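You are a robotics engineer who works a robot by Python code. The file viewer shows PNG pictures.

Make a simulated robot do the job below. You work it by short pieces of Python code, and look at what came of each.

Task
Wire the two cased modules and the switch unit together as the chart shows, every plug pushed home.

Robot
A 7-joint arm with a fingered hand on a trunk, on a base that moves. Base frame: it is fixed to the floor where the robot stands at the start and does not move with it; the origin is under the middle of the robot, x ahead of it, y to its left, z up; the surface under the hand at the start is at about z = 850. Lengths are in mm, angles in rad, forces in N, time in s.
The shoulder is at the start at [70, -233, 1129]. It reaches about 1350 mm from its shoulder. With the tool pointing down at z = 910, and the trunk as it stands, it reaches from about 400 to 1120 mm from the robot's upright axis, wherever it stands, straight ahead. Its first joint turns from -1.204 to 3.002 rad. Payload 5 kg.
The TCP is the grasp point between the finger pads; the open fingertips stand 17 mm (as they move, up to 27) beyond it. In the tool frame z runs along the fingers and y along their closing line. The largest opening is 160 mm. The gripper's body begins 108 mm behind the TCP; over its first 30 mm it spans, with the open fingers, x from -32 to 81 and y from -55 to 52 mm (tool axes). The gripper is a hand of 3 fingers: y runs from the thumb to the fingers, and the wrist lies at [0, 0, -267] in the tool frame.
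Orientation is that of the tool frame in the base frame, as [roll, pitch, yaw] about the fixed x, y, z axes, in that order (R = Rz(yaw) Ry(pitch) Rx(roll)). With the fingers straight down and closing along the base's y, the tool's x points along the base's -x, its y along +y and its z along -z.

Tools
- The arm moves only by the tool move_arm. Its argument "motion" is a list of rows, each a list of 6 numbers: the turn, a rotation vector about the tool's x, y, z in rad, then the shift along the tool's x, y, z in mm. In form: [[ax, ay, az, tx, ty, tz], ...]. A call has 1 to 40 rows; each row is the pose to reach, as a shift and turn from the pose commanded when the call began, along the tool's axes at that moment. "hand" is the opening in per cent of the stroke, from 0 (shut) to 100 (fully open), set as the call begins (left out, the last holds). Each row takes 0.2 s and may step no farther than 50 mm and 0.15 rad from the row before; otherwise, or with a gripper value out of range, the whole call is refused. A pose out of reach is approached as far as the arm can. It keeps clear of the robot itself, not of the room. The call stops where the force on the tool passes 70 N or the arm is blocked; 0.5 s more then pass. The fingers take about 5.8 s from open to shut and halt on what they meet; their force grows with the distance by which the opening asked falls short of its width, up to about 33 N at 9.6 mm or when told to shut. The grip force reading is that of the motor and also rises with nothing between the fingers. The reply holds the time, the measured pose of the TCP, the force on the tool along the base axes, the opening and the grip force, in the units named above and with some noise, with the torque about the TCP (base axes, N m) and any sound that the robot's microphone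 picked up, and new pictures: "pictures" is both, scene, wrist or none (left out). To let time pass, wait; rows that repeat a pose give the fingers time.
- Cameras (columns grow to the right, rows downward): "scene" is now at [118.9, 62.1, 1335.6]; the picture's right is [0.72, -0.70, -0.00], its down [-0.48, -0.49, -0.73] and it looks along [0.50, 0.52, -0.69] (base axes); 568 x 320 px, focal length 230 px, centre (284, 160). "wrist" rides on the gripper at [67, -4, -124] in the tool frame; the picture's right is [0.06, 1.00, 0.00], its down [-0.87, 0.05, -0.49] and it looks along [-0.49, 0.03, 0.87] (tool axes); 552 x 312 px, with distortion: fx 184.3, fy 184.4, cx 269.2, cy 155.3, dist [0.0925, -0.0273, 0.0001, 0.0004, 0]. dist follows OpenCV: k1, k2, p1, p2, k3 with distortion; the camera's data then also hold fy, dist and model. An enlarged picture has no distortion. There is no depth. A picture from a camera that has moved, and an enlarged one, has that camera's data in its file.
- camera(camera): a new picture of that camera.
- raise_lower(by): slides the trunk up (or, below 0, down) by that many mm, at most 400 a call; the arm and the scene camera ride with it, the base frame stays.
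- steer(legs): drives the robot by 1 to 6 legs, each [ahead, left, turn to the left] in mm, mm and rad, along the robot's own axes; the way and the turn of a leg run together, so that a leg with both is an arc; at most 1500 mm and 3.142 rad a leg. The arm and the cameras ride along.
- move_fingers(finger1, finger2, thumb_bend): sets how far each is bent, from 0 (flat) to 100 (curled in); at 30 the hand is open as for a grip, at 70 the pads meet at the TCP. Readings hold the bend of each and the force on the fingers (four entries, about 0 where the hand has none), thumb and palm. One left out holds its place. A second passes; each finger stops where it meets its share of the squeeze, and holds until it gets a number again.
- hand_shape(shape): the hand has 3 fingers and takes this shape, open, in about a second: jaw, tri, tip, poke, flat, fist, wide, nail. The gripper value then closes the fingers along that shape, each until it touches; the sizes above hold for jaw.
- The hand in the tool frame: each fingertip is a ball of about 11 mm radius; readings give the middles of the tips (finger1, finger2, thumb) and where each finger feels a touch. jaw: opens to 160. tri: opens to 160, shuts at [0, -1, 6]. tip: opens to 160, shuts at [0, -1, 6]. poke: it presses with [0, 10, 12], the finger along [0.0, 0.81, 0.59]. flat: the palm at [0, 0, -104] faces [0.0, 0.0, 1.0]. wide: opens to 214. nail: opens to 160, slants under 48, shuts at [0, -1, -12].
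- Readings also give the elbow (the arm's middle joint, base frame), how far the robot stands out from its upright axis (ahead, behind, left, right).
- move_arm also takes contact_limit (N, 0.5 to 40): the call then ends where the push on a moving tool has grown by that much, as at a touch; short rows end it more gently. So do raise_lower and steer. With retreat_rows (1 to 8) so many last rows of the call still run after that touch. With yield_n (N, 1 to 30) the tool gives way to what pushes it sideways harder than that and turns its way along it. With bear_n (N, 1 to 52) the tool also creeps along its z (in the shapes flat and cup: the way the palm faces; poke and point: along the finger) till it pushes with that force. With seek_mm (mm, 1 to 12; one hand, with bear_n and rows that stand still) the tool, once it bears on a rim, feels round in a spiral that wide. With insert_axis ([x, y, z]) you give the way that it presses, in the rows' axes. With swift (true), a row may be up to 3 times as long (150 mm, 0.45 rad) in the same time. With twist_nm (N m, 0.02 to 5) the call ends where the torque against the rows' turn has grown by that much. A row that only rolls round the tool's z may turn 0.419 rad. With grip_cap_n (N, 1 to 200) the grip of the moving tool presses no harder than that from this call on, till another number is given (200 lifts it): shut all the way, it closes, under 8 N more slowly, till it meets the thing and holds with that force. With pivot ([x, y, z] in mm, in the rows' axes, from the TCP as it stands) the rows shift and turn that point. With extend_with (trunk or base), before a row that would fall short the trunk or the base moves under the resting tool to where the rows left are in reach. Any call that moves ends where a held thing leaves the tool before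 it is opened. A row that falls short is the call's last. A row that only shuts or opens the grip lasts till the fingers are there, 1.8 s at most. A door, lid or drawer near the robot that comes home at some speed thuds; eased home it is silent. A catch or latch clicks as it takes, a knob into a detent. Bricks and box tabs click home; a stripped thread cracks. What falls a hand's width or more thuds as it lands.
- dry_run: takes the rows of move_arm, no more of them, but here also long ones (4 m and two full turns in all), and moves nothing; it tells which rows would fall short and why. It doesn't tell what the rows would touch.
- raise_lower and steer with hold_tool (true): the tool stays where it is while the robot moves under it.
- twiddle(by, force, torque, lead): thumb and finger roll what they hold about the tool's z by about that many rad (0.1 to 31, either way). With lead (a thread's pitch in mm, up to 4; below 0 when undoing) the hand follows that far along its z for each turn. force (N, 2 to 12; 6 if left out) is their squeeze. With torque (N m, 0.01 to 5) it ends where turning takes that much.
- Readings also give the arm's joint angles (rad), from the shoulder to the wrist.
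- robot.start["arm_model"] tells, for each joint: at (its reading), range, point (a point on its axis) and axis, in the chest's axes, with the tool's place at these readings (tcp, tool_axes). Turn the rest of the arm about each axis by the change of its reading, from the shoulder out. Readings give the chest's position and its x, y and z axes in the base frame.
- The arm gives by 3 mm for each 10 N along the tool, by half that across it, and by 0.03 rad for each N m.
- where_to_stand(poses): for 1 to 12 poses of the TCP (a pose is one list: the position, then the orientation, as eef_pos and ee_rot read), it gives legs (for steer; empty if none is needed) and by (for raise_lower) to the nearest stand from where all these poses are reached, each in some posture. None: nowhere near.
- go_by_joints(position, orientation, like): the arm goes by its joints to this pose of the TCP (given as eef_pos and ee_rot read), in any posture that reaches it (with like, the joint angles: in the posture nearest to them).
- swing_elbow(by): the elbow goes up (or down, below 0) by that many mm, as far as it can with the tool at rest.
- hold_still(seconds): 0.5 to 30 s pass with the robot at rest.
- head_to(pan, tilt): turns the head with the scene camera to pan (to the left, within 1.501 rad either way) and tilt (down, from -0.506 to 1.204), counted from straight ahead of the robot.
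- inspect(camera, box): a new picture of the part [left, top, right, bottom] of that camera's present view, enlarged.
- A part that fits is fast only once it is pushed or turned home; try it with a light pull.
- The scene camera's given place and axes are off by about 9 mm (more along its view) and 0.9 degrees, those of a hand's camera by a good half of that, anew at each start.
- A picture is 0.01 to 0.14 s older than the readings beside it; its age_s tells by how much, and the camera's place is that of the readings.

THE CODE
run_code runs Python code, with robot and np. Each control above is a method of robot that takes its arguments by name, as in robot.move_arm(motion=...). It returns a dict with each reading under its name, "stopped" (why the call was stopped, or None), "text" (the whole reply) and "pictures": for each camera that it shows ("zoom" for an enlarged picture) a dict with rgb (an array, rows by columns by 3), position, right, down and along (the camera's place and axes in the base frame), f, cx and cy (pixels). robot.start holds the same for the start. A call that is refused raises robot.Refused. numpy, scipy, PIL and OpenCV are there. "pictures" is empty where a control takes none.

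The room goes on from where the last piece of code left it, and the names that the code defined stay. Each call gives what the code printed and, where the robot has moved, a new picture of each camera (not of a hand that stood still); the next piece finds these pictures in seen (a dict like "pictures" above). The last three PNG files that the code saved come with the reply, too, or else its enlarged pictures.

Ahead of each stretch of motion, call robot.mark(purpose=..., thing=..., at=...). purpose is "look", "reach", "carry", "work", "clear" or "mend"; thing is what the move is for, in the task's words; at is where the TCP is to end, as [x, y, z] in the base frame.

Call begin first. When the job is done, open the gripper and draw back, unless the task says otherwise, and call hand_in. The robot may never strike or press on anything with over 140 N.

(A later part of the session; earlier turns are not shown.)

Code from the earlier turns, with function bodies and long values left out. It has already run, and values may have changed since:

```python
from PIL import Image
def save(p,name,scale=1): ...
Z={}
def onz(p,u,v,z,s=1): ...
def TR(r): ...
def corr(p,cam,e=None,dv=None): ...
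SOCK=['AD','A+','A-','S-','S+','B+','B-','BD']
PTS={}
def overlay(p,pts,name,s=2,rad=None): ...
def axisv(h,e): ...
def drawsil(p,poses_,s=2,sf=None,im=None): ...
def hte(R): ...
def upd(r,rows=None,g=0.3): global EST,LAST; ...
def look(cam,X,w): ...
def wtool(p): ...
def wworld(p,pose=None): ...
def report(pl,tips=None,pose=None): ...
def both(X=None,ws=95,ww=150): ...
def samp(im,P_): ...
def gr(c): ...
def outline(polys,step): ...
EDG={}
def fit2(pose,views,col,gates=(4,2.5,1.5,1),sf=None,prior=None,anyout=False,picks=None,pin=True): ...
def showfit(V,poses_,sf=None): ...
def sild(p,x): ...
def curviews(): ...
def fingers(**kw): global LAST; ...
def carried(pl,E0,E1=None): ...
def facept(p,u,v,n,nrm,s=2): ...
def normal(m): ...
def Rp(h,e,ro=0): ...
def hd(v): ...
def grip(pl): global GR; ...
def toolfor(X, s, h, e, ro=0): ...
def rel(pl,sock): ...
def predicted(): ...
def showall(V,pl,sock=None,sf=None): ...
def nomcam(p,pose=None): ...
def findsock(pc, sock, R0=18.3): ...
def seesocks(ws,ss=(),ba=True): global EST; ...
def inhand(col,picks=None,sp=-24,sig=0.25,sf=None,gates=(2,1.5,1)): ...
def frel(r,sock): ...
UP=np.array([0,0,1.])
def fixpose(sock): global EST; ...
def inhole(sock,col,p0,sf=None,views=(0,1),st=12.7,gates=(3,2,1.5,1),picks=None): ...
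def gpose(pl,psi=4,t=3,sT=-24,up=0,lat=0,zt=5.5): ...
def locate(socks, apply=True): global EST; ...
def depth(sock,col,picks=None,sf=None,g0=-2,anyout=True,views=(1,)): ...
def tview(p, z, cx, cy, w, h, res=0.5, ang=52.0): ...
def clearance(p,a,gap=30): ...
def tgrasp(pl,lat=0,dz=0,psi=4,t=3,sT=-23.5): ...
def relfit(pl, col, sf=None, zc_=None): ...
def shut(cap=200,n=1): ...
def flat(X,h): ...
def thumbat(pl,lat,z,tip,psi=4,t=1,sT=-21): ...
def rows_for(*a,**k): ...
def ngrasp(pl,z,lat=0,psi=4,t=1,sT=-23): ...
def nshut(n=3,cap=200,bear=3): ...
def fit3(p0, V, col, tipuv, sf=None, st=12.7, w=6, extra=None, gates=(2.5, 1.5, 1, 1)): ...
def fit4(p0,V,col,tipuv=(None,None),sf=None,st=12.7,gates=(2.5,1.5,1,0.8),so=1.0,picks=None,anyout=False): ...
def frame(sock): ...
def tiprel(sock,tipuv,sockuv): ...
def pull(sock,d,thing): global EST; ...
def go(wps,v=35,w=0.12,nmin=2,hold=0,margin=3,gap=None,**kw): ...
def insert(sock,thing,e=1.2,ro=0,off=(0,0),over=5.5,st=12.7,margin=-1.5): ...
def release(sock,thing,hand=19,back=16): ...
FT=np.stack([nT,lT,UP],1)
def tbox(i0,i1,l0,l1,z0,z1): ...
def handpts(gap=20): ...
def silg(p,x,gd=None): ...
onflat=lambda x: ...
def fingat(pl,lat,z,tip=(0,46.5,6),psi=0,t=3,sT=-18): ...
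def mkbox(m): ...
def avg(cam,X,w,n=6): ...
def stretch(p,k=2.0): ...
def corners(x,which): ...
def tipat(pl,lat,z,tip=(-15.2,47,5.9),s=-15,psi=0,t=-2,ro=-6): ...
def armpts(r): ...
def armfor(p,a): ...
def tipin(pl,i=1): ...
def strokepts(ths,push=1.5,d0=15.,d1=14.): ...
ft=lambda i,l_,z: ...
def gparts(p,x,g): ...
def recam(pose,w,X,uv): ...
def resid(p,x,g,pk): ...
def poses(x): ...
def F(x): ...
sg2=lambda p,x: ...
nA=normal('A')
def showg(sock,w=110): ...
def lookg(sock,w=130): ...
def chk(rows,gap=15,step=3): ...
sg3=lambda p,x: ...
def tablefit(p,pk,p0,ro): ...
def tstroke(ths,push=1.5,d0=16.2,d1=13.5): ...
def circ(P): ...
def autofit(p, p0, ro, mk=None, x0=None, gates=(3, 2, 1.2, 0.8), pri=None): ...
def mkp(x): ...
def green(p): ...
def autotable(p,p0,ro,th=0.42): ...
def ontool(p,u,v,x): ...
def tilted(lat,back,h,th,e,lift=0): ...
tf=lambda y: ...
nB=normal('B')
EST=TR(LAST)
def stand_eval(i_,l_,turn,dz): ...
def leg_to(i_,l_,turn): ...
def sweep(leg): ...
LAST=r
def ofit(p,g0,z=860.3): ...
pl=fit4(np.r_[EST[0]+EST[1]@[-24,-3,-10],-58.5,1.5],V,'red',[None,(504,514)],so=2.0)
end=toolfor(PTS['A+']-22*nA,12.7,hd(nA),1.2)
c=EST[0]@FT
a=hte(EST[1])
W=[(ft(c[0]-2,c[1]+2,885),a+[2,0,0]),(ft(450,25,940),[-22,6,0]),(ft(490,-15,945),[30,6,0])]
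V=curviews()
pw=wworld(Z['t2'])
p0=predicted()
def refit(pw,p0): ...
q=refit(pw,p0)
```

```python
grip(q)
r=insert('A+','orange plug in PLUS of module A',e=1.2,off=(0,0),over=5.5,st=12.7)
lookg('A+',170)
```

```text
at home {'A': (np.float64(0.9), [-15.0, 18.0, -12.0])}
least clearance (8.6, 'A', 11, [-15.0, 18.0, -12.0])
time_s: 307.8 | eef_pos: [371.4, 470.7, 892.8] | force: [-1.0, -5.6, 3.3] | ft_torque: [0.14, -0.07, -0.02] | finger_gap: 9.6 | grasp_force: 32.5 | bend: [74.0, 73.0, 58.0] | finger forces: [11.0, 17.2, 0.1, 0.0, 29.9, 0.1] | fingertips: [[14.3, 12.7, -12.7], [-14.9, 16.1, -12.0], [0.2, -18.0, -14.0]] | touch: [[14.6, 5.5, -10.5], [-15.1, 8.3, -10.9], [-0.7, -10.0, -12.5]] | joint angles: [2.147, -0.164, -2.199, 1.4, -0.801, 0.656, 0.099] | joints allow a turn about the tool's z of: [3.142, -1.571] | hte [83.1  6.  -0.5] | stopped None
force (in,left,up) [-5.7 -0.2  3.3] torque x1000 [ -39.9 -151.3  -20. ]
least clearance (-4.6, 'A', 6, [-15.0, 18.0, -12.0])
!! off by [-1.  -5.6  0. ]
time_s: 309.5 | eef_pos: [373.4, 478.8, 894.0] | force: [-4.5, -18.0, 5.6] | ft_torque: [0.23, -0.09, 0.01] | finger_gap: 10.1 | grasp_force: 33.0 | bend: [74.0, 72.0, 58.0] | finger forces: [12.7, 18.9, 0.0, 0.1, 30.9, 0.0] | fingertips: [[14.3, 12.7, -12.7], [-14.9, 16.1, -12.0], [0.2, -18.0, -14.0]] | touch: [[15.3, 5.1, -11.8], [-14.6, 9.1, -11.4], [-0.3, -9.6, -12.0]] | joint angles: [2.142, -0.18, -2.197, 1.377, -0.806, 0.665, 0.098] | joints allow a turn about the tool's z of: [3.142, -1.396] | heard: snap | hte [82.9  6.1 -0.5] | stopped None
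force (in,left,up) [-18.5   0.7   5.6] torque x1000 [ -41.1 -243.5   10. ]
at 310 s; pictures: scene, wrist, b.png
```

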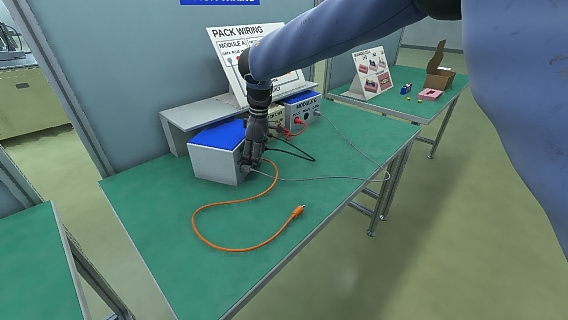

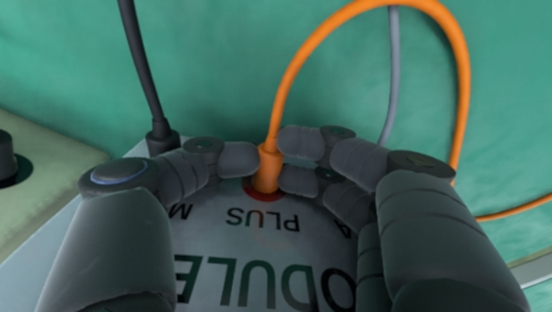

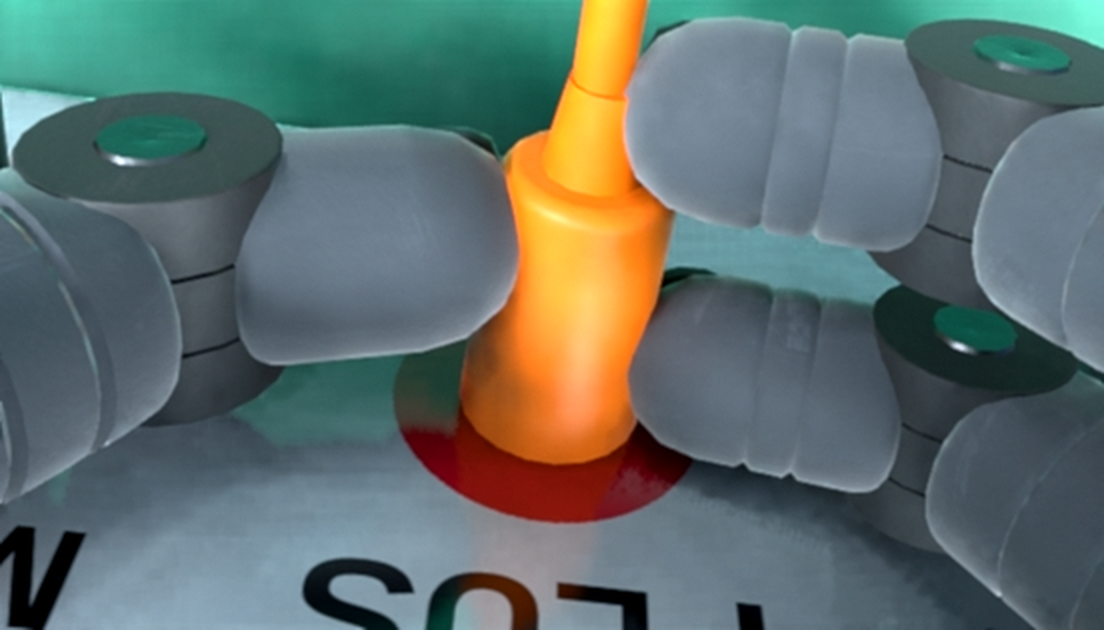

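```python
EST=TR(LAST);robot.mark(purpose='work',thing='light pull on orange plug in PLUS of module A',at=EST[0].tolist())
rows=rows_for([(EST[0]-7.9*nA+0.8*UP,hte(EST[1]))],v=3.5,start=EST)
r=upd(robot.move_arm(motion=rows));frel(r,'A+');lookg('A+',170)
g0=np.r_[onz(corr(robot.camera(camera='scene')['pictures']['scene'],'scene'),301,208,861),-25,2];Z['t1']=look('scene',g0[:3],70)
o2=ofit(corr(Z['t1'],'scene'),g0);Image.fromarray(drawsil(corr(Z['t1'],'scene'),[o2])).save('a.png')
```

```text
time_s: 310.6 | eef_pos: [373.1, 478.3, 894.3] | force: [-0.5, -1.2, 2.9] | ft_torque: [0.04, 0.0, -0.01] | finger_gap: 10.0 | grasp_force: 32.7 | bend: [74.0, 72.0, 58.0] | finger forces: [11.8, 17.4, 0.0, 0.1, 30.3, 0.1] | fingertips: [[14.3, 12.7, -12.7], [-14.9, 16.1, -12.0], [0.2, -18.0, -14.0]] | touch: [[14.4, 5.0, -11.9], [-14.8, 7.7, -10.5], [-1.5, -10.3, -12.0]] | joint angles: [2.145, -0.175, -2.197, 1.382, -0.808, 0.665, 0.094] | joints allow a turn about the tool's z of: [3.142, -1.396] | hte [83.2  5.9 -0.5] | stopped None
force (in,left,up) [-1.3  0.2  2.9] torque x1000 [  8.2 -39.2 -10. ]
plug [187.7 307.3 860.9 -34.1   2.1] psi 117.3 tips (s,lat,up) [[55.0, 225.8, 42.5], [38.8, 250.2, 45.4], [76.0, 252.2, 44.7]]
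at 311 s; pictures: scene, wrist, b.png, a.png
```

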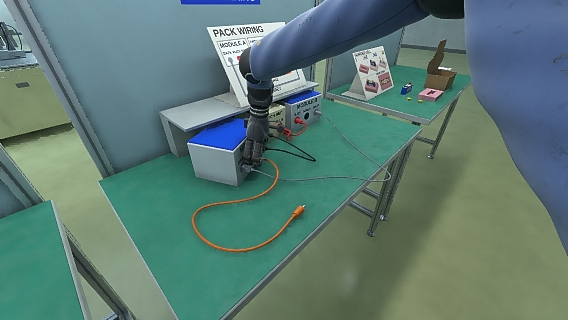

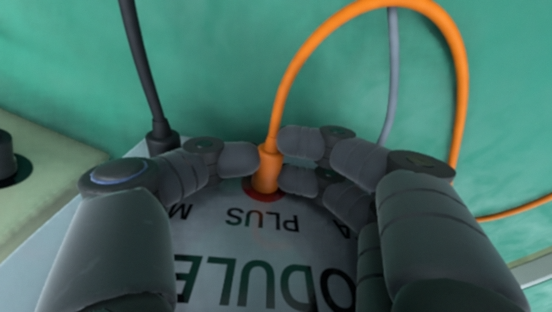

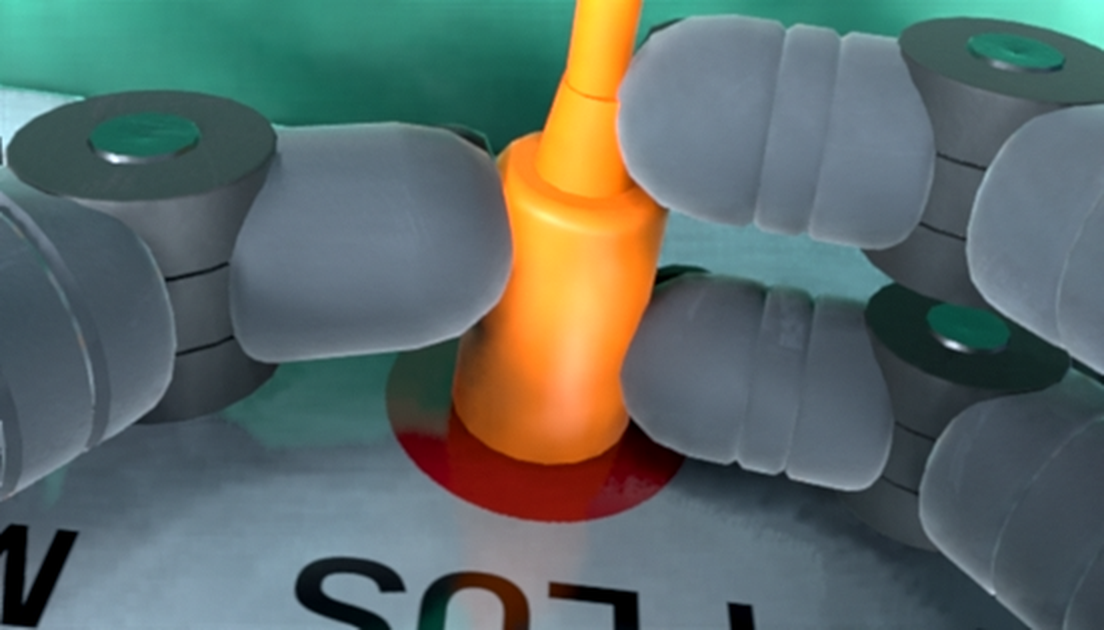

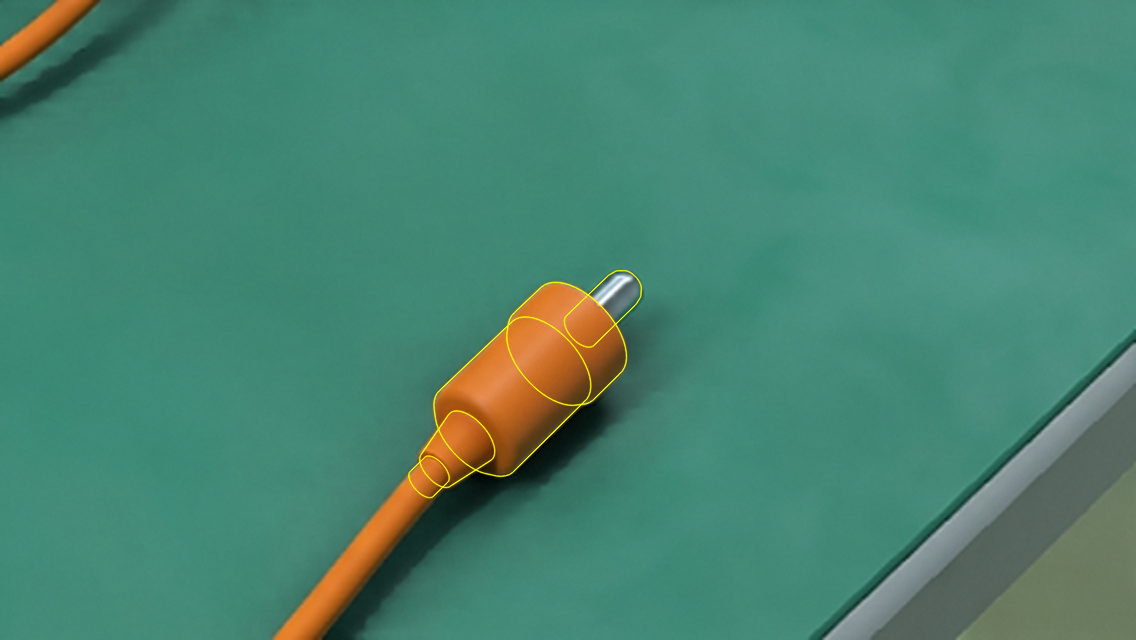

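```python
EST=TR(LAST)
rows=rows_for([(EST[0]-3.1*nA+0.3*UP,hte(EST[1]))],v=3.5,start=EST)
r=upd(robot.move_arm(motion=rows));frel(r,'A+');lookg('A+',170)
Z['t1']=stretch(avg('scene',PTS['A+']-25*nA+20*np.array([-nA[1],nA[0],0]),60,3),1.6);save(Z['t1'],'a.png',2)
```

```text
time_s: 311.3 | eef_pos: [372.9, 477.1, 894.0] | force: [3.2, 8.5, 2.1] | ft_torque: [-0.06, 0.03, -0.04] | finger_gap: 9.6 | grasp_force: 33.5 | bend: [74.0, 73.0, 58.0] | finger forces: [11.3, 16.2, 0.0, 0.0, 30.8, 0.0] | fingertips: [[14.3, 12.7, -12.7], [-14.9, 16.1, -12.0], [0.2, -18.0, -14.0]] | touch: [[14.1, 5.3, -12.1], [-15.2, 7.5, -10.6], [-1.1, -10.1, -11.7]] | joint angles: [2.145, -0.175, -2.197, 1.384, -0.808, 0.665, 0.094] | joints allow a turn about the tool's z of: [3.142, -1.571] | hte [83.1  5.8 -0.5] | stopped None
force (in,left,up) [ 9.  -1.4  2.1] torque x1000 [ 17.1  64.9 -40. ]
at 311 s; pictures: scene, wrist, b.png, a.png
```

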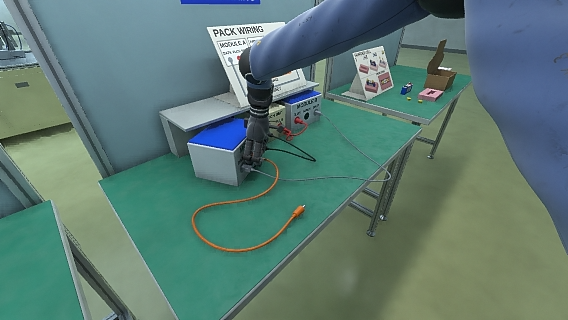

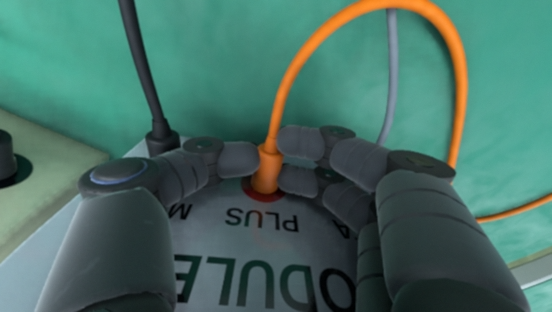

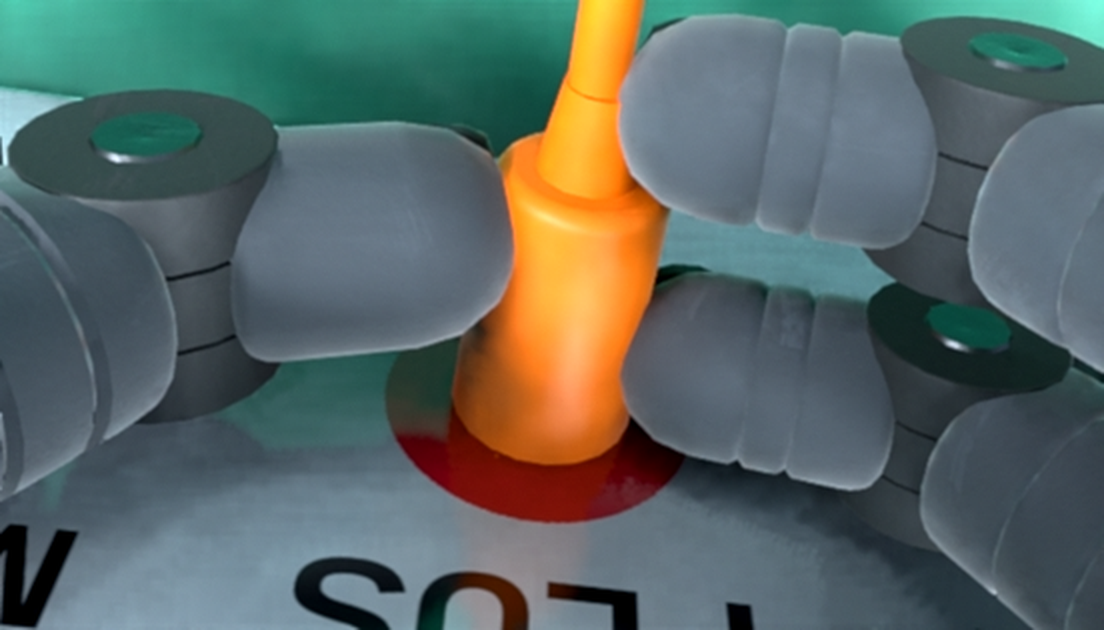

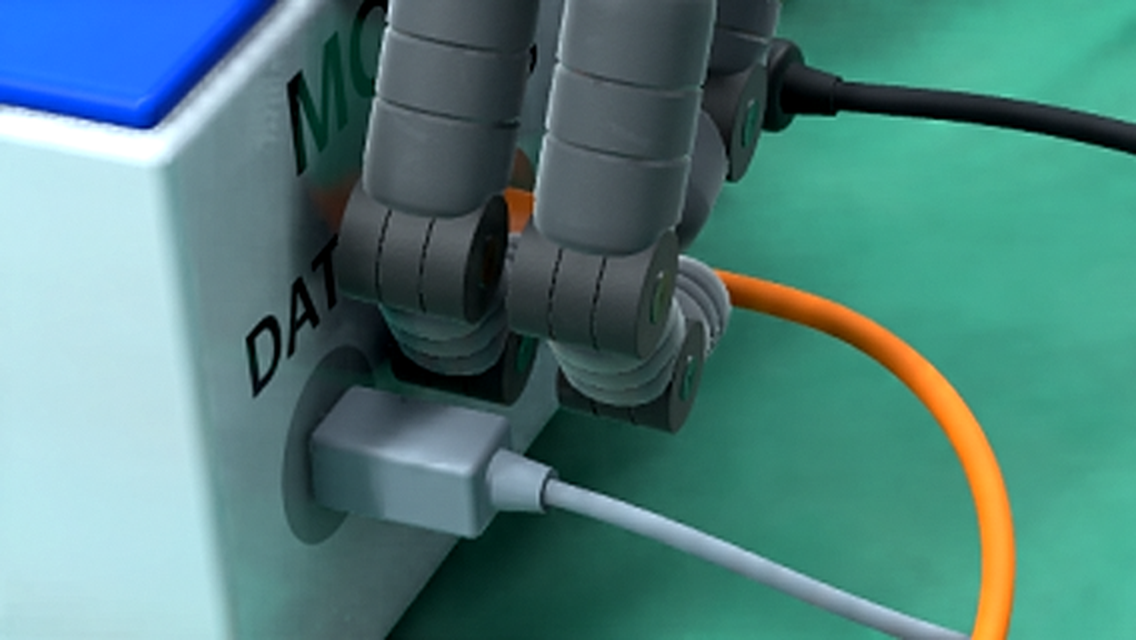

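```python
EST=TR(LAST);r=release('A+','orange plug in PLUS of module A',hand=14.5,back=14)
w=ngrasp(o2,877,t=6,sT=-23.5)
W=[(ft(545,-25,955),[70,6,0]),(ft(440,20,955),[10,6,0]),(ft(365,58,915),[-27,6,0]),w]
chk(rows_for(W,v=25,w=0.14,start=EST),30)
robot.mark(purpose='reach',thing='second orange plug',at=ngrasp(o2,850.5,t=6,sT=-23.5)[0].tolist())
r=go(W,v=25,w=0.14,gap=30,hand=19)
both(o2[:3]-15*axisv(o2[3],0),70,170)
q2=ofit(wworld(Z['t2']),o2);Image.fromarray(drawsil(wworld(Z['t2']),[q2])).save('b.png')
save(stretch(avg('scene',PTS['A+']-20*nA,70,3),1.6),'a.png',2)
```

```text
least 3.5
!! off by [-2. -4. -1.]
time_s: 314.9 | eef_pos: [368.0, 459.4, 926.8] | force: [-0.5, 0.2, 0.1] | ft_torque: [0.01, -0.03, 0.0] | finger_gap: 24.1 | grasp_force: 0.0 | bend: [69.0, 69.0, 55.0] | finger forces: [0.0, 0.1, 0.0, 0.0, 0.1, 0.0] | fingertips: [[15.4, 23.1, -12.2], [-14.4, 22.9, -11.7], [-0.4, -23.3, -12.6]] | joint angles: [2.185, -0.141, -2.182, 1.41, -0.827, 0.688, 0.08] | joints allow a turn about the tool's z of: [3.142, -1.745] | hte [83.1  5.8 -0.5] | stopped None
[580. -16. 933.] wrist [ 515.   20. 1270.] [2.19, -0.12, -2.17, 1.43, -0.84, 0.68, 0.11] {'A': 29.7}
[546. -25. 955.] wrist [ 481.   13. 1293.] [2.21, -0.05, -2.13, 1.5, -0.89, 0.65, 0.27] {'A': 56.7}
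[513. -18. 955.] wrist [ 450.   24. 1297.] [2.2, 0.02, -2.07, 1.6, -0.96, 0.56, 0.57] {}
[477.  -0. 955.] wrist [ 419.   49. 1300.] [2.19, 0.07, -2.0, 1.71, -1.04, 0.47, 0.98] {}
[439.  21. 955.] wrist [ 390.   77. 1302.] [2.19, 0.11, -1.93, 1.82, -1.12, 0.42, 1.42] {}
[391.  45. 940.] wrist [ 356.  104. 1289.] [2.16, 0.15, -1.89, 1.94, -1.19, 0.37, 1.9] {}
[364.  58. 913.] wrist [ 338.  116. 1264.] [2.13, 0.16, -1.88, 2.01, -1.21, 0.33, 2.17] {}
[357.  61. 877.] wrist [ 339.  116. 1231.] [2.09, 0.15, -1.9, 2.03, -1.2, 0.28, 2.24] {}
least clearance (29.7, 'A', 0, [-15.0, 25.0, -12.0])
time_s: 319.8 | eef_pos: [169.3, 321.9, 878.0] | force: [0.4, -0.1, 0.4] | ft_torque: [-0.02, -0.02, 0.0] | finger_gap: 28.1 | grasp_force: 0.0 | bend: [68.0, 68.0, 52.0] | finger forces: [0.0, 0.0, 0.0, 0.1, 0.1, 0.0] | fingertips: [[15.5, 24.4, -12.8], [-15.2, 25.0, -10.5], [0.0, -26.8, -12.7]] | joint angles: [2.098, 0.141, -1.909, 2.03, -1.192, 0.278, 2.246] | joints allow a turn about the tool's z of: [0.698, -5.411] | hte [-30.1   6.1  -0.7] | stopped None
plug [186.3 306.  860.9 -34.    2.1] psi 3.9 tips (s,lat,up) [[-40.4, 26.1, 28.8], [-9.8, 28.8, 28.6], [-21.5, -23.9, 30.1]]
at 320 s; pictures: scene, wrist, b.png, a.png
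```

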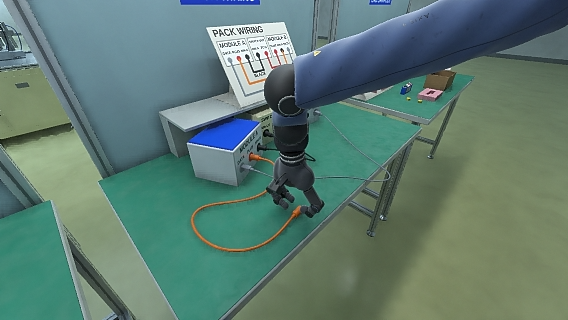

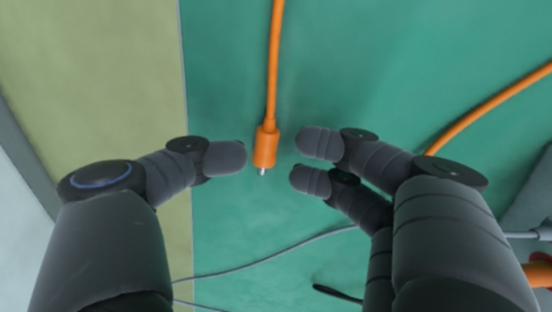

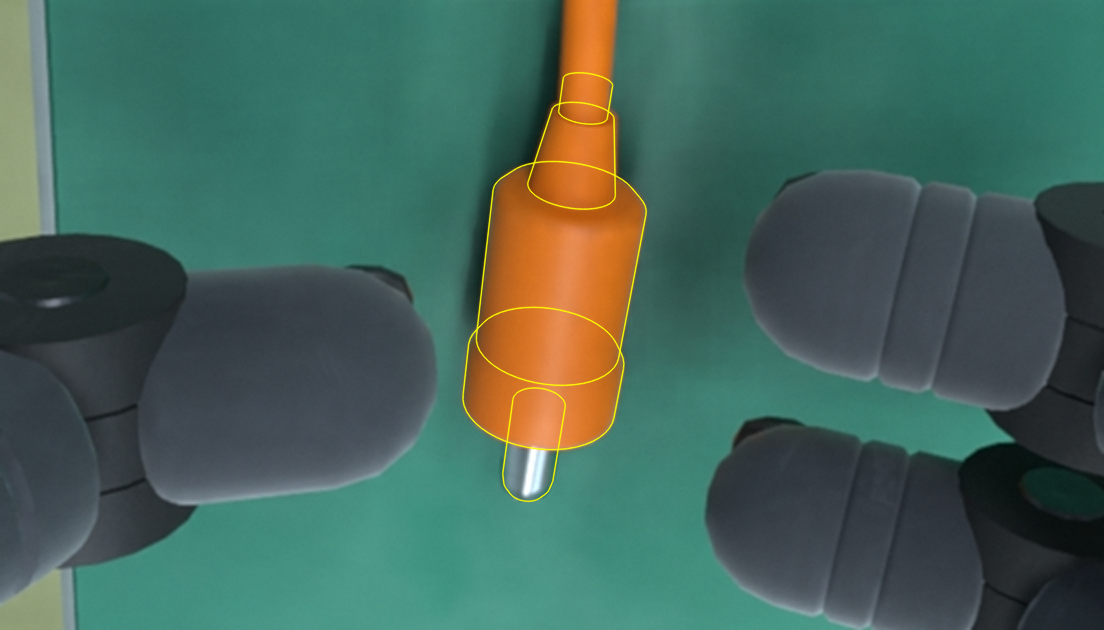

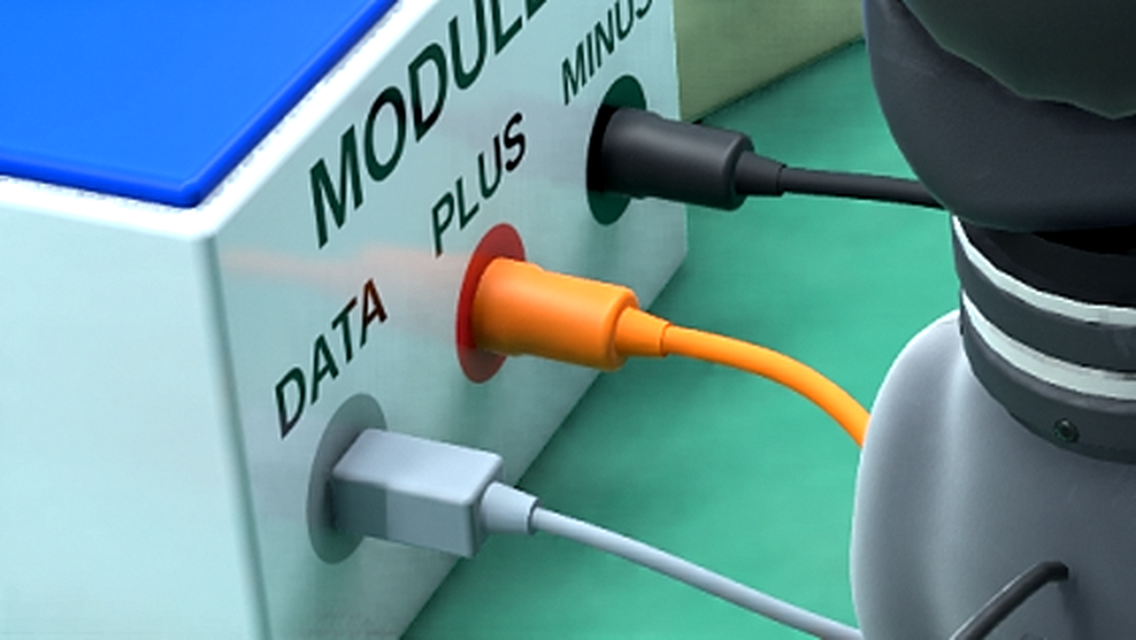

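```python
o2=q2.copy()
r=go([ngrasp(o2,850.5,t=6,lat=0.7,sT=-23.5)],v=6,contact_limit=5)
assert EST[0][2]<853
r=nshut(n=1,bear=4)
both(EST[0]+EST[1]@[-8,0,-10],70,150)
pc=corr(robot.camera(camera='scene')['pictures']['scene'],'scene')
```

```text
least clearance (99,)
time_s: 321.5 | eef_pos: [168.7, 321.4, 850.7] | force: [-0.5, 0.1, 0.4] | ft_torque: [0.01, 0.04, 0.0] | finger_gap: 28.1 | grasp_force: 0.0 | bend: [68.0, 68.0, 52.0] | finger forces: [0.6, 0.0, 0.1, 0.0, 0.0, 0.1] | fingertips: [[15.5, 24.4, -12.8], [-15.2, 25.0, -10.5], [0.0, -26.8, -12.7]] | touch: [[20.6, 19.6, -0.6], -, -] | joint angles: [2.061, 0.136, -1.929, 2.035, -1.183, 0.234, 2.251] | joints allow a turn about the tool's z of: [0.698, -5.411] | hte [-30.1   6.1  -0.7] | stopped None
time_s: 323.6 | eef_pos: [167.4, 320.1, 849.8] | force: [-0.5, -0.2, 3.7] | ft_torque: [0.01, -0.03, -0.02] | finger_gap: 10.6 | grasp_force: 33.1 | bend: [74.0, 73.0, 57.0] | finger forces: [13.2, 15.1, 0.0, 0.0, 29.3, 0.1] | fingertips: [[14.7, 12.1, -13.1], [-15.5, 16.5, -12.9], [0.2, -18.6, -14.0]] | touch: [[14.6, 5.2, -11.6], [-15.6, 8.3, -11.1], [0.0, -10.0, -12.2]] | joint angles: [2.058, 0.136, -1.93, 2.035, -1.183, 0.229, 2.251] | joints allow a turn about the tool's z of: [0.698, -5.411] | hte [-30.1   6.1  -0.7] | stopped None
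at 324 s; pictures: scene, wrist, a.png, b.png
```

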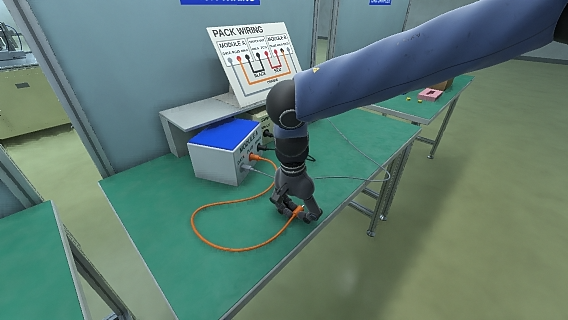

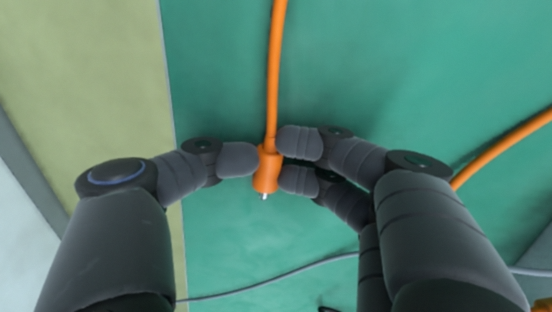

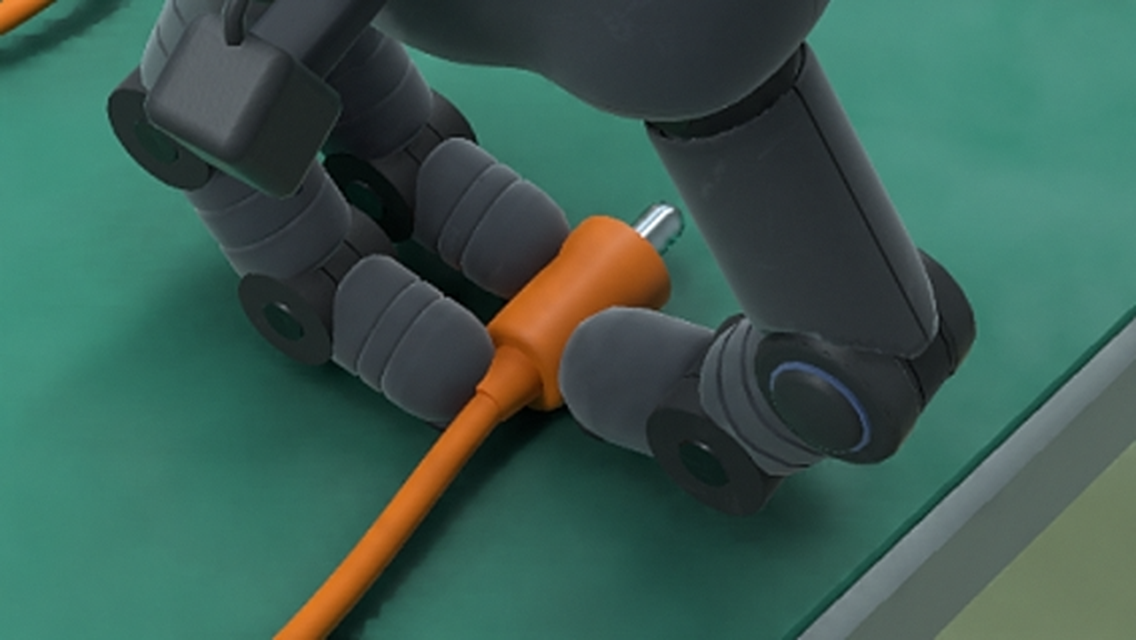

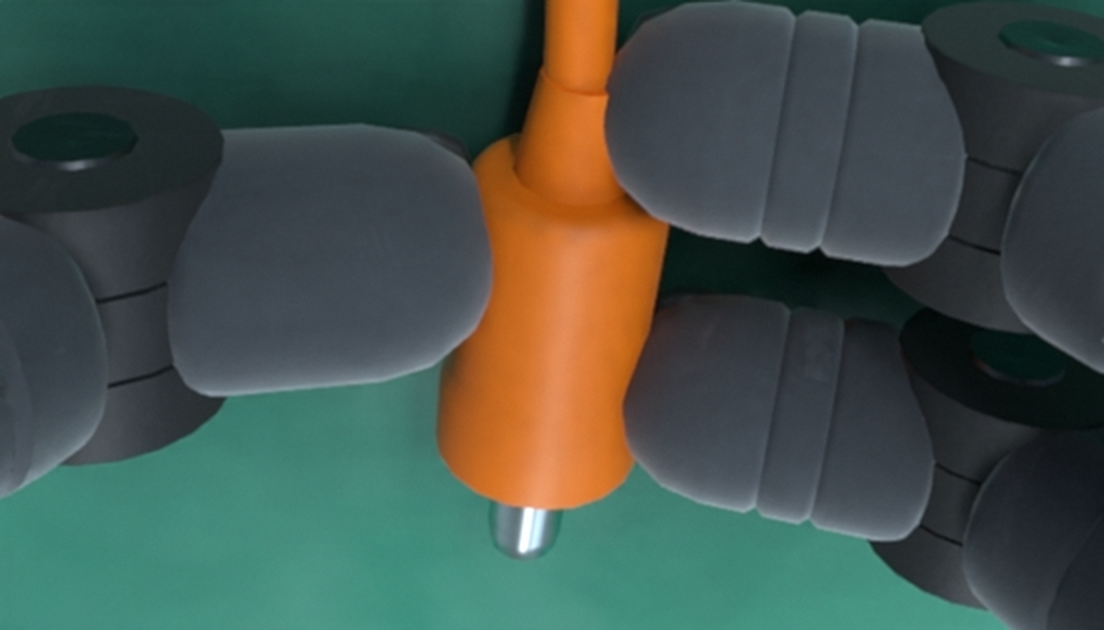

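```python
V=curviews();pl=fit4(np.r_[EST[0]+EST[1]@[-24,-2,-10],-33,1.5],V,'red',[(663,222),(523,527)],so=2.0);grip(pl);print(GR[0])
end=toolfor(PTS['B-']-22*nB,12.7,hd(nB),1.2);c=EST[0]@FT;a=hte(EST[1]);print(c,end,end[0]@FT)
o=stand_eval(-30,255,10,0);print('B- from new stand',o[5][:3])
robot.mark(purpose='carry',thing='orange plug to MINUS of module B',at=end[0].tolist())
W=[(ft(c[0],c[1]-3,880),a),(ft(345,-20,925),a+[4,0,0]),(ft(325,-150,935),a+[14,0,0])]
r=go(W,v=26)
leg=leg_to(-30,255,10);print(leg);p=sweep(leg)
save(robot.camera(camera='scene')['pictures']['scene'],'c.png',2)
```

```text
scene offset [0.4 0.3 0.2] 0.02
plug [186.  307.3 862.4 -32.3   2.4] psi 2.2 tips (s,lat,up) [[-39.1, 12.5, 0.3], [-9.1, 18.1, 2.1], [-23.5, -17.6, 2.5]]
[-23.8  -1.9 -10.1]
[356.   61.4 849.8] (array([729.4, 270.7, 893. ]), array([52.5,  4.9, -0.7])) [ 658.1 -415.   893. ]
B- from new stand (np.float64(4.562028161418664e-13), np.float64(0.3399996792347517), array([ 2. ,  0.1, -2.2,  1.1, -1.1,  0.6,  0.3]))
least clearance (99,)
time_s: 326.9 | eef_pos: [317.6, 168.2, 933.7] | force: [-0.2, 0.2, -0.4] | ft_torque: [0.01, -0.05, -0.01] | finger_gap: 10.6 | grasp_force: 33.6 | bend: [74.0, 73.0, 57.0] | finger forces: [11.6, 14.9, 0.1, 0.0, 27.4, 0.1] | fingertips: [[14.7, 12.1, -13.1], [-15.5, 15.7, -12.5], [0.2, -18.6, -14.0]] | touch: [[13.2, 4.1, -12.4], [-15.0, 8.1, -12.3], [0.0, -10.4, -11.5]] | joint angles: [2.159, 0.332, -2.059, 1.789, -1.187, 0.37, 1.559] | joints allow a turn about the tool's z of: [1.396, -4.712] | hte [-16.1   6.   -0.4] | stopped None
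[221.17813042002348, -175.2386237712388, 0.309532925199433]
0.03 [-32. 528.   0.] [ 331. -155.  935.] {}
0.08 [-34. 514.   0.] [ 339. -163.  935.] {}
0.2 [-38. 480.   0.] [ 360. -183.  935.] {}
0.4 [-41. 424.   0.] [ 397. -213.  935.] {}
0.6 [-41. 367.   0.] [ 436. -241.  935.] {}
0.8 [-37. 311.   0.] [ 476. -267.  935.] {}
1 [-30. 255.   0.] [ 518. -290.  935.] {}
at 327 s; pictures: scene, wrist, a.png, b.png, c.png
```

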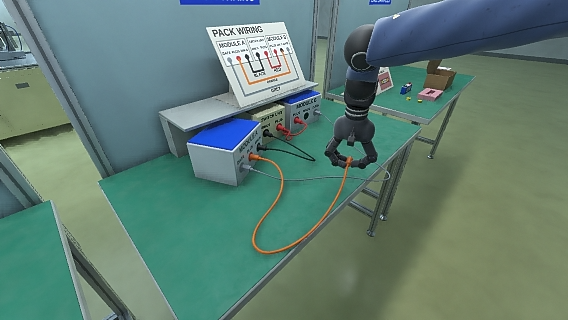

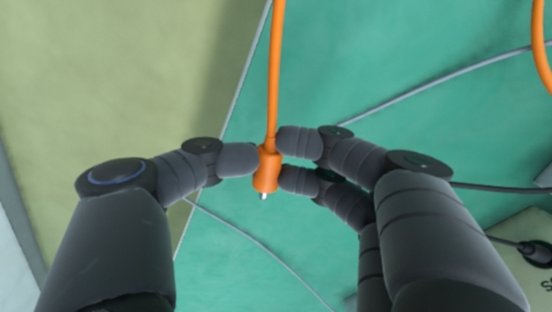

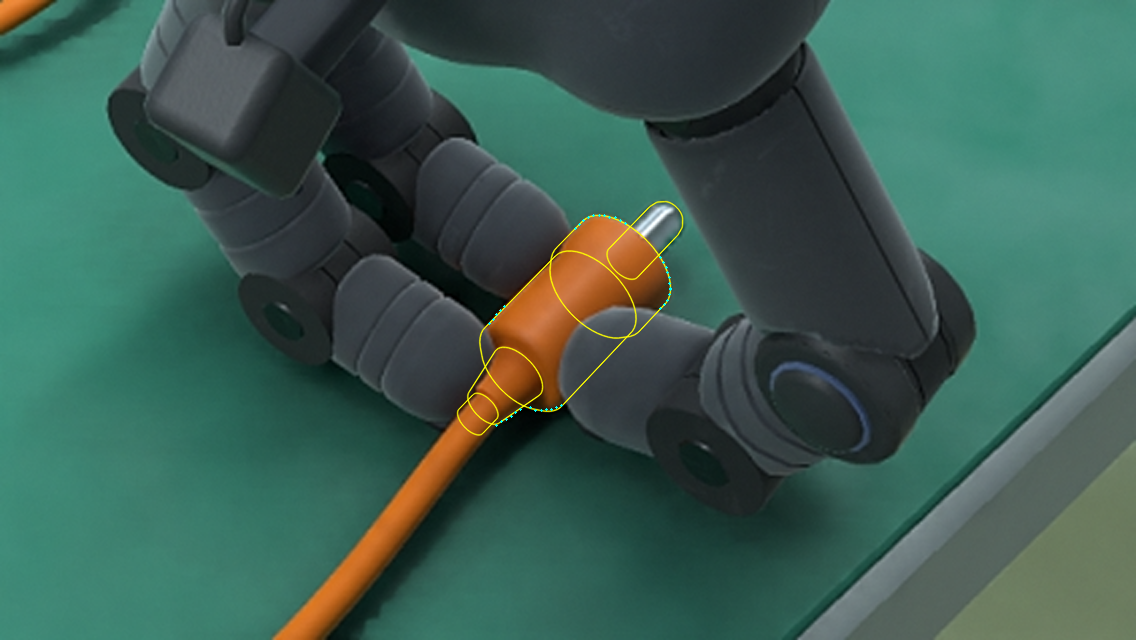

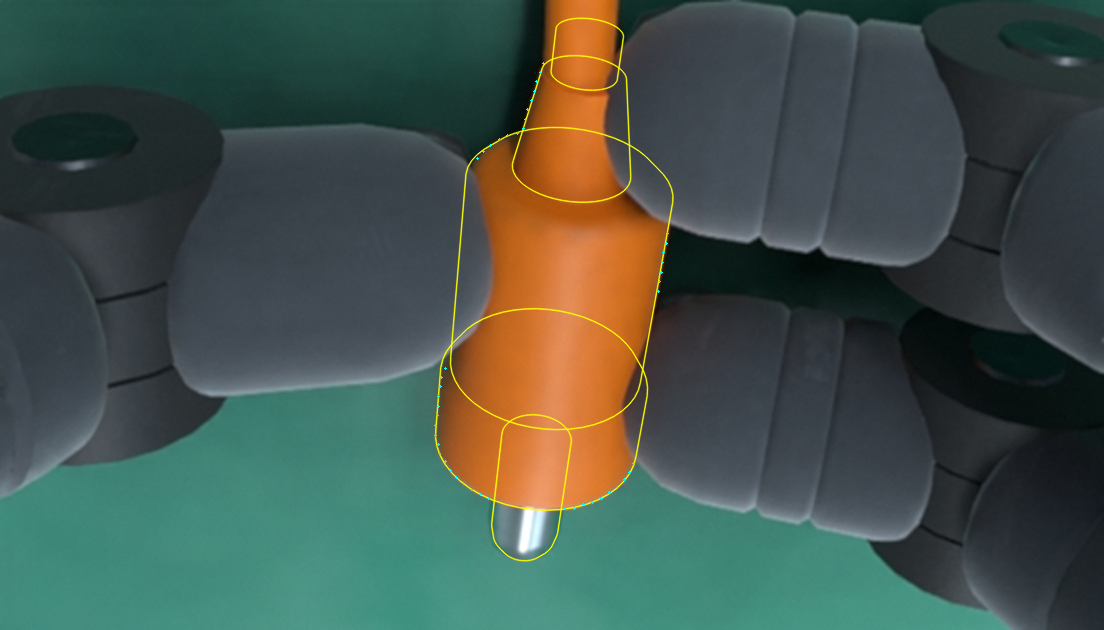

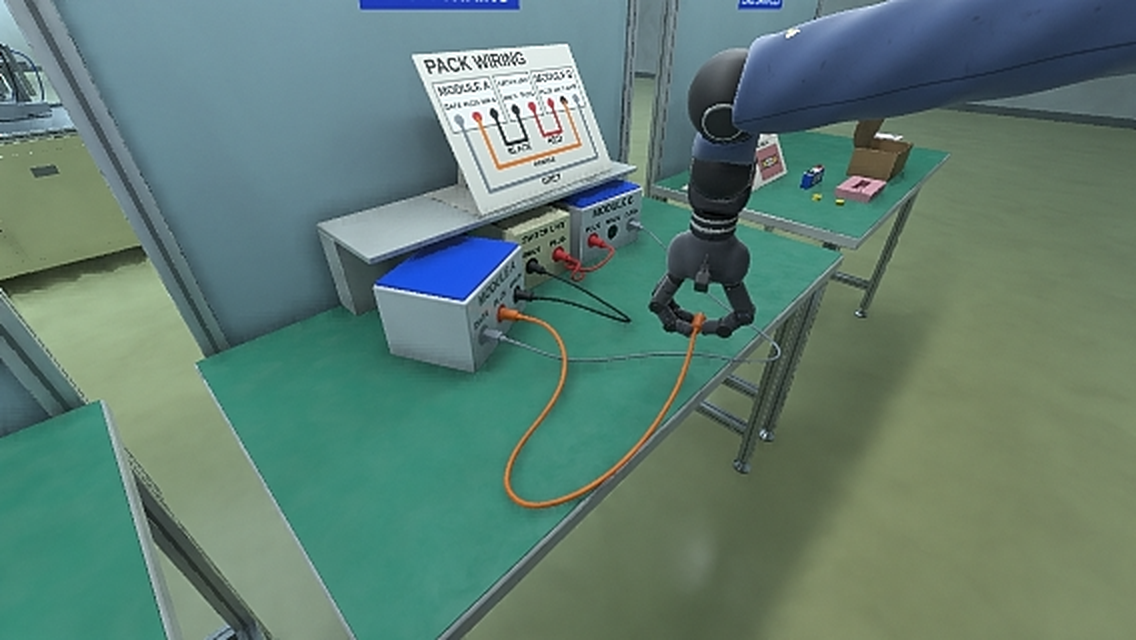

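```python
r=upd(robot.steer(legs=[leg]));print(np.r_[r['robot x, y, heading'][:2],0]@FT,EST[0]@FT)
pc=corr(robot.camera(camera='scene')['pictures']['scene'],'scene');overlay(pc,[PTS[s_] for s_ in SOCK],'a.png')
q_=look('scene',PTS['B-'],95);print(findsock(corr(q_,'scene'),'B-'));save(q_,'b.png',2)
W=[(ft(575,-385,925),[36,5,0]),(ft(622,-414,903),[51,5,-0.5]),end]
rows=rows_for(W,v=20,w=0.13,start=EST);chk(rows);print(robot.dry_run(motion=rows)['text'])
```

```text
time_s: 329.5 | eef_pos: [546.5, 236.7, 931.8] | force: [0.8, -0.9, -0.2] | ft_torque: [0.03, 0.02, -0.03] | finger_gap: 10.6 | grasp_force: 33.2 | bend: [74.0, 73.0, 57.0] | finger forces: [11.7, 14.9, 0.0, 0.0, 27.4, 0.1] | fingertips: [[14.7, 12.1, -13.1], [-15.5, 15.7, -12.5], [0.2, -18.6, -14.0]] | touch: [[14.4, 4.5, -11.9], [-14.8, 7.9, -11.6], [0.0, -10.1, -12.4]] | joint angles: [2.157, 0.332, -2.061, 1.789, -1.187, 0.368, 1.56] | hte [ 1.6  6.  -0.5] | stopped None
[-29.3 256.    0. ] [ 520.  -290.4  931.8]
(array([287.5, 157.1]), array([-2.6,  1.7]), np.float64(18.3), 4)
[ 532. -321.  931.] wrist [ 486. -267. 1280.] [2.16, 0.34, -2.1, 1.73, -1.15, 0.39, 1.32] {}
[ 557. -361.  928.] wrist [ 507. -310. 1275.] [2.15, 0.32, -2.16, 1.62, -1.1, 0.45, 0.98] {}
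[ 588. -398.  920.] wrist [ 537. -349. 1264.] [2.13, 0.28, -2.23, 1.48, -1.04, 0.52, 0.64] {}
[ 628. -416.  901.] wrist [ 576. -364. 1243.] [2.09, 0.2, -2.29, 1.35, -1.0, 0.58, 0.44] {}
[ 658. -415.  893.] wrist [ 606. -361. 1233.] [2.07, 0.15, -2.31, 1.26, -0.98, 0.61, 0.42] {'B': 34.3, 'shelf': 50.1, 'chart': 59.0}
every row is in reach
fingertips at the last pose, as now bent (base frame): [[709.0, 266.0, 906.0], [724.0, 292.0, 907.0], [743.0, 258.0, 908.0]]
at 331 s; pictures: scene, wrist, a.png, b.png
```

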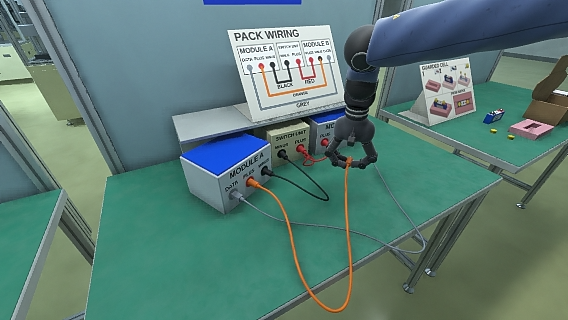

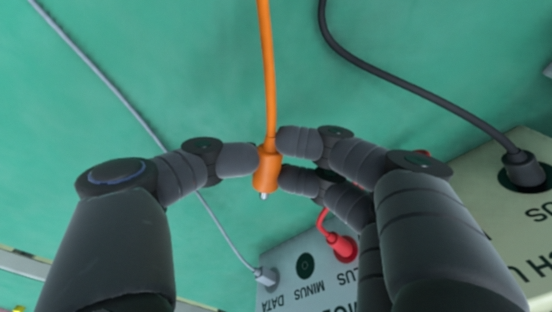

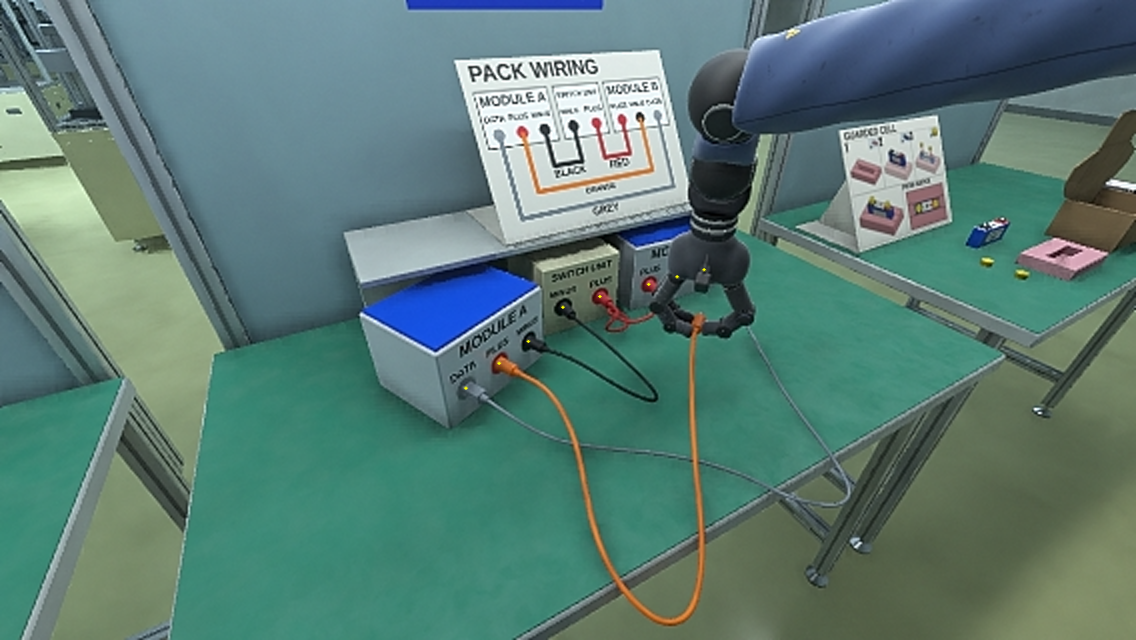

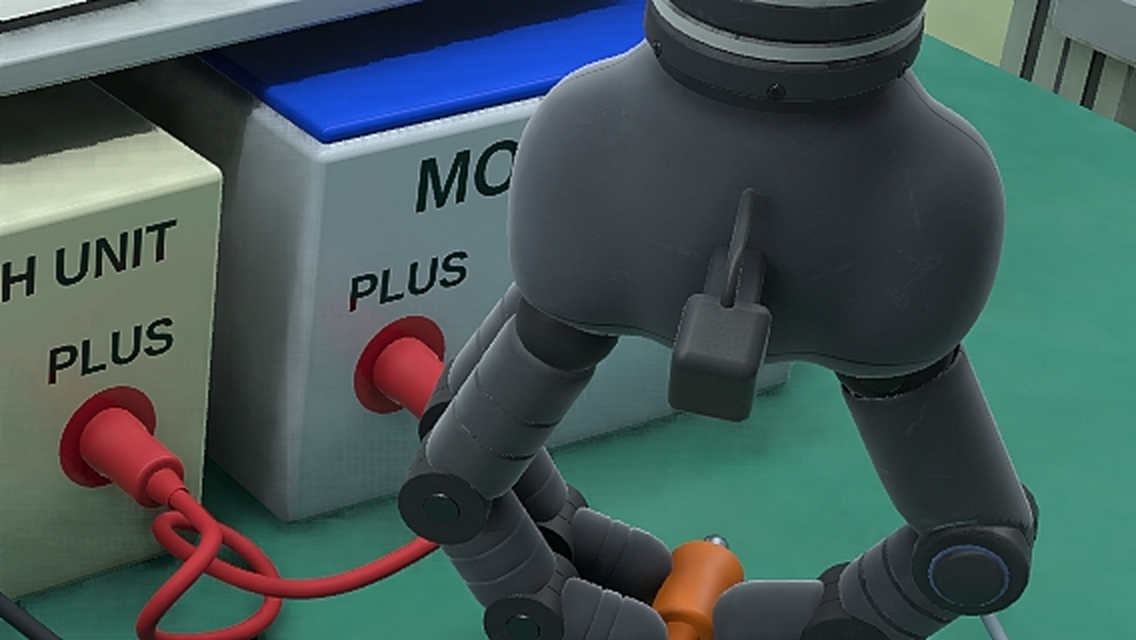

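```python
r=go(W,v=20,w=0.13)
locate(['B-']);rel(predicted(),'B-')
Z['t2']=stretch(avg('wrist',EST[0]+EST[1]@[-12,-1,-10],135,4),1.5);pw=wworld(Z['t2']);p0=predicted()
q=refit(pw,p0);rel(q,'B-');report(q)
both(EST[0]+EST[1]@[-22,0,-10],60,190);V=curviews();showall(V,q[:5],'B-')
```

```text
least clearance (34.3, 'B', 14, [-15.0, 18.0, -12.0])
time_s: 335.8 | eef_pos: [728.2, 270.6, 894.0] | force: [0.2, -0.3, -0.1] | ft_torque: [0.04, -0.01, -0.03] | finger_gap: 10.5 | grasp_force: 32.2 | bend: [74.0, 73.0, 57.0] | finger forces: [11.8, 14.8, 0.0, 0.1, 27.5, 0.0] | fingertips: [[14.7, 12.1, -13.1], [-15.5, 15.7, -12.5], [0.2, -18.6, -14.0]] | touch: [[14.0, 3.7, -11.8], [-15.4, 8.4, -11.7], [0.2, -10.1, -11.5]] | joint angles: [2.032, 0.173, -2.215, 1.253, -1.084, 0.55, 0.36] | joints allow a turn about the tool's z of: [2.793, -3.491] | hte [52.6  5.2 -0.8] | stopped None
   B- [-2.4 -0.3] 17.88 88
tool minus reading [-1.3  1.  -0.  -0.1 -0.1  0.9] cost 1.5
tip centre (in,left,up) [-22.9   2.6   1.1] collar [-35.6   2.6   0.8] yaw 0.2 elev 1.4
[ 0.2  0.1 -0.5 -0.2 -0.8] 0.03 52
tip centre (in,left,up) [-22.8   2.5   0.4] collar [-35.5   2.6   0.3] yaw -0.1 elev 0.6
plug [742.2 288.8 905.7  50.2   0.6  -0.2] psi 2.4 tips (s,lat,up) [[-39.3, 12.4, 0.3], [-9.3, 17.3, 2.0], [-23.7, -17.6, 2.7]]
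at 336 s; pictures: scene, wrist, a.png, b.png
```

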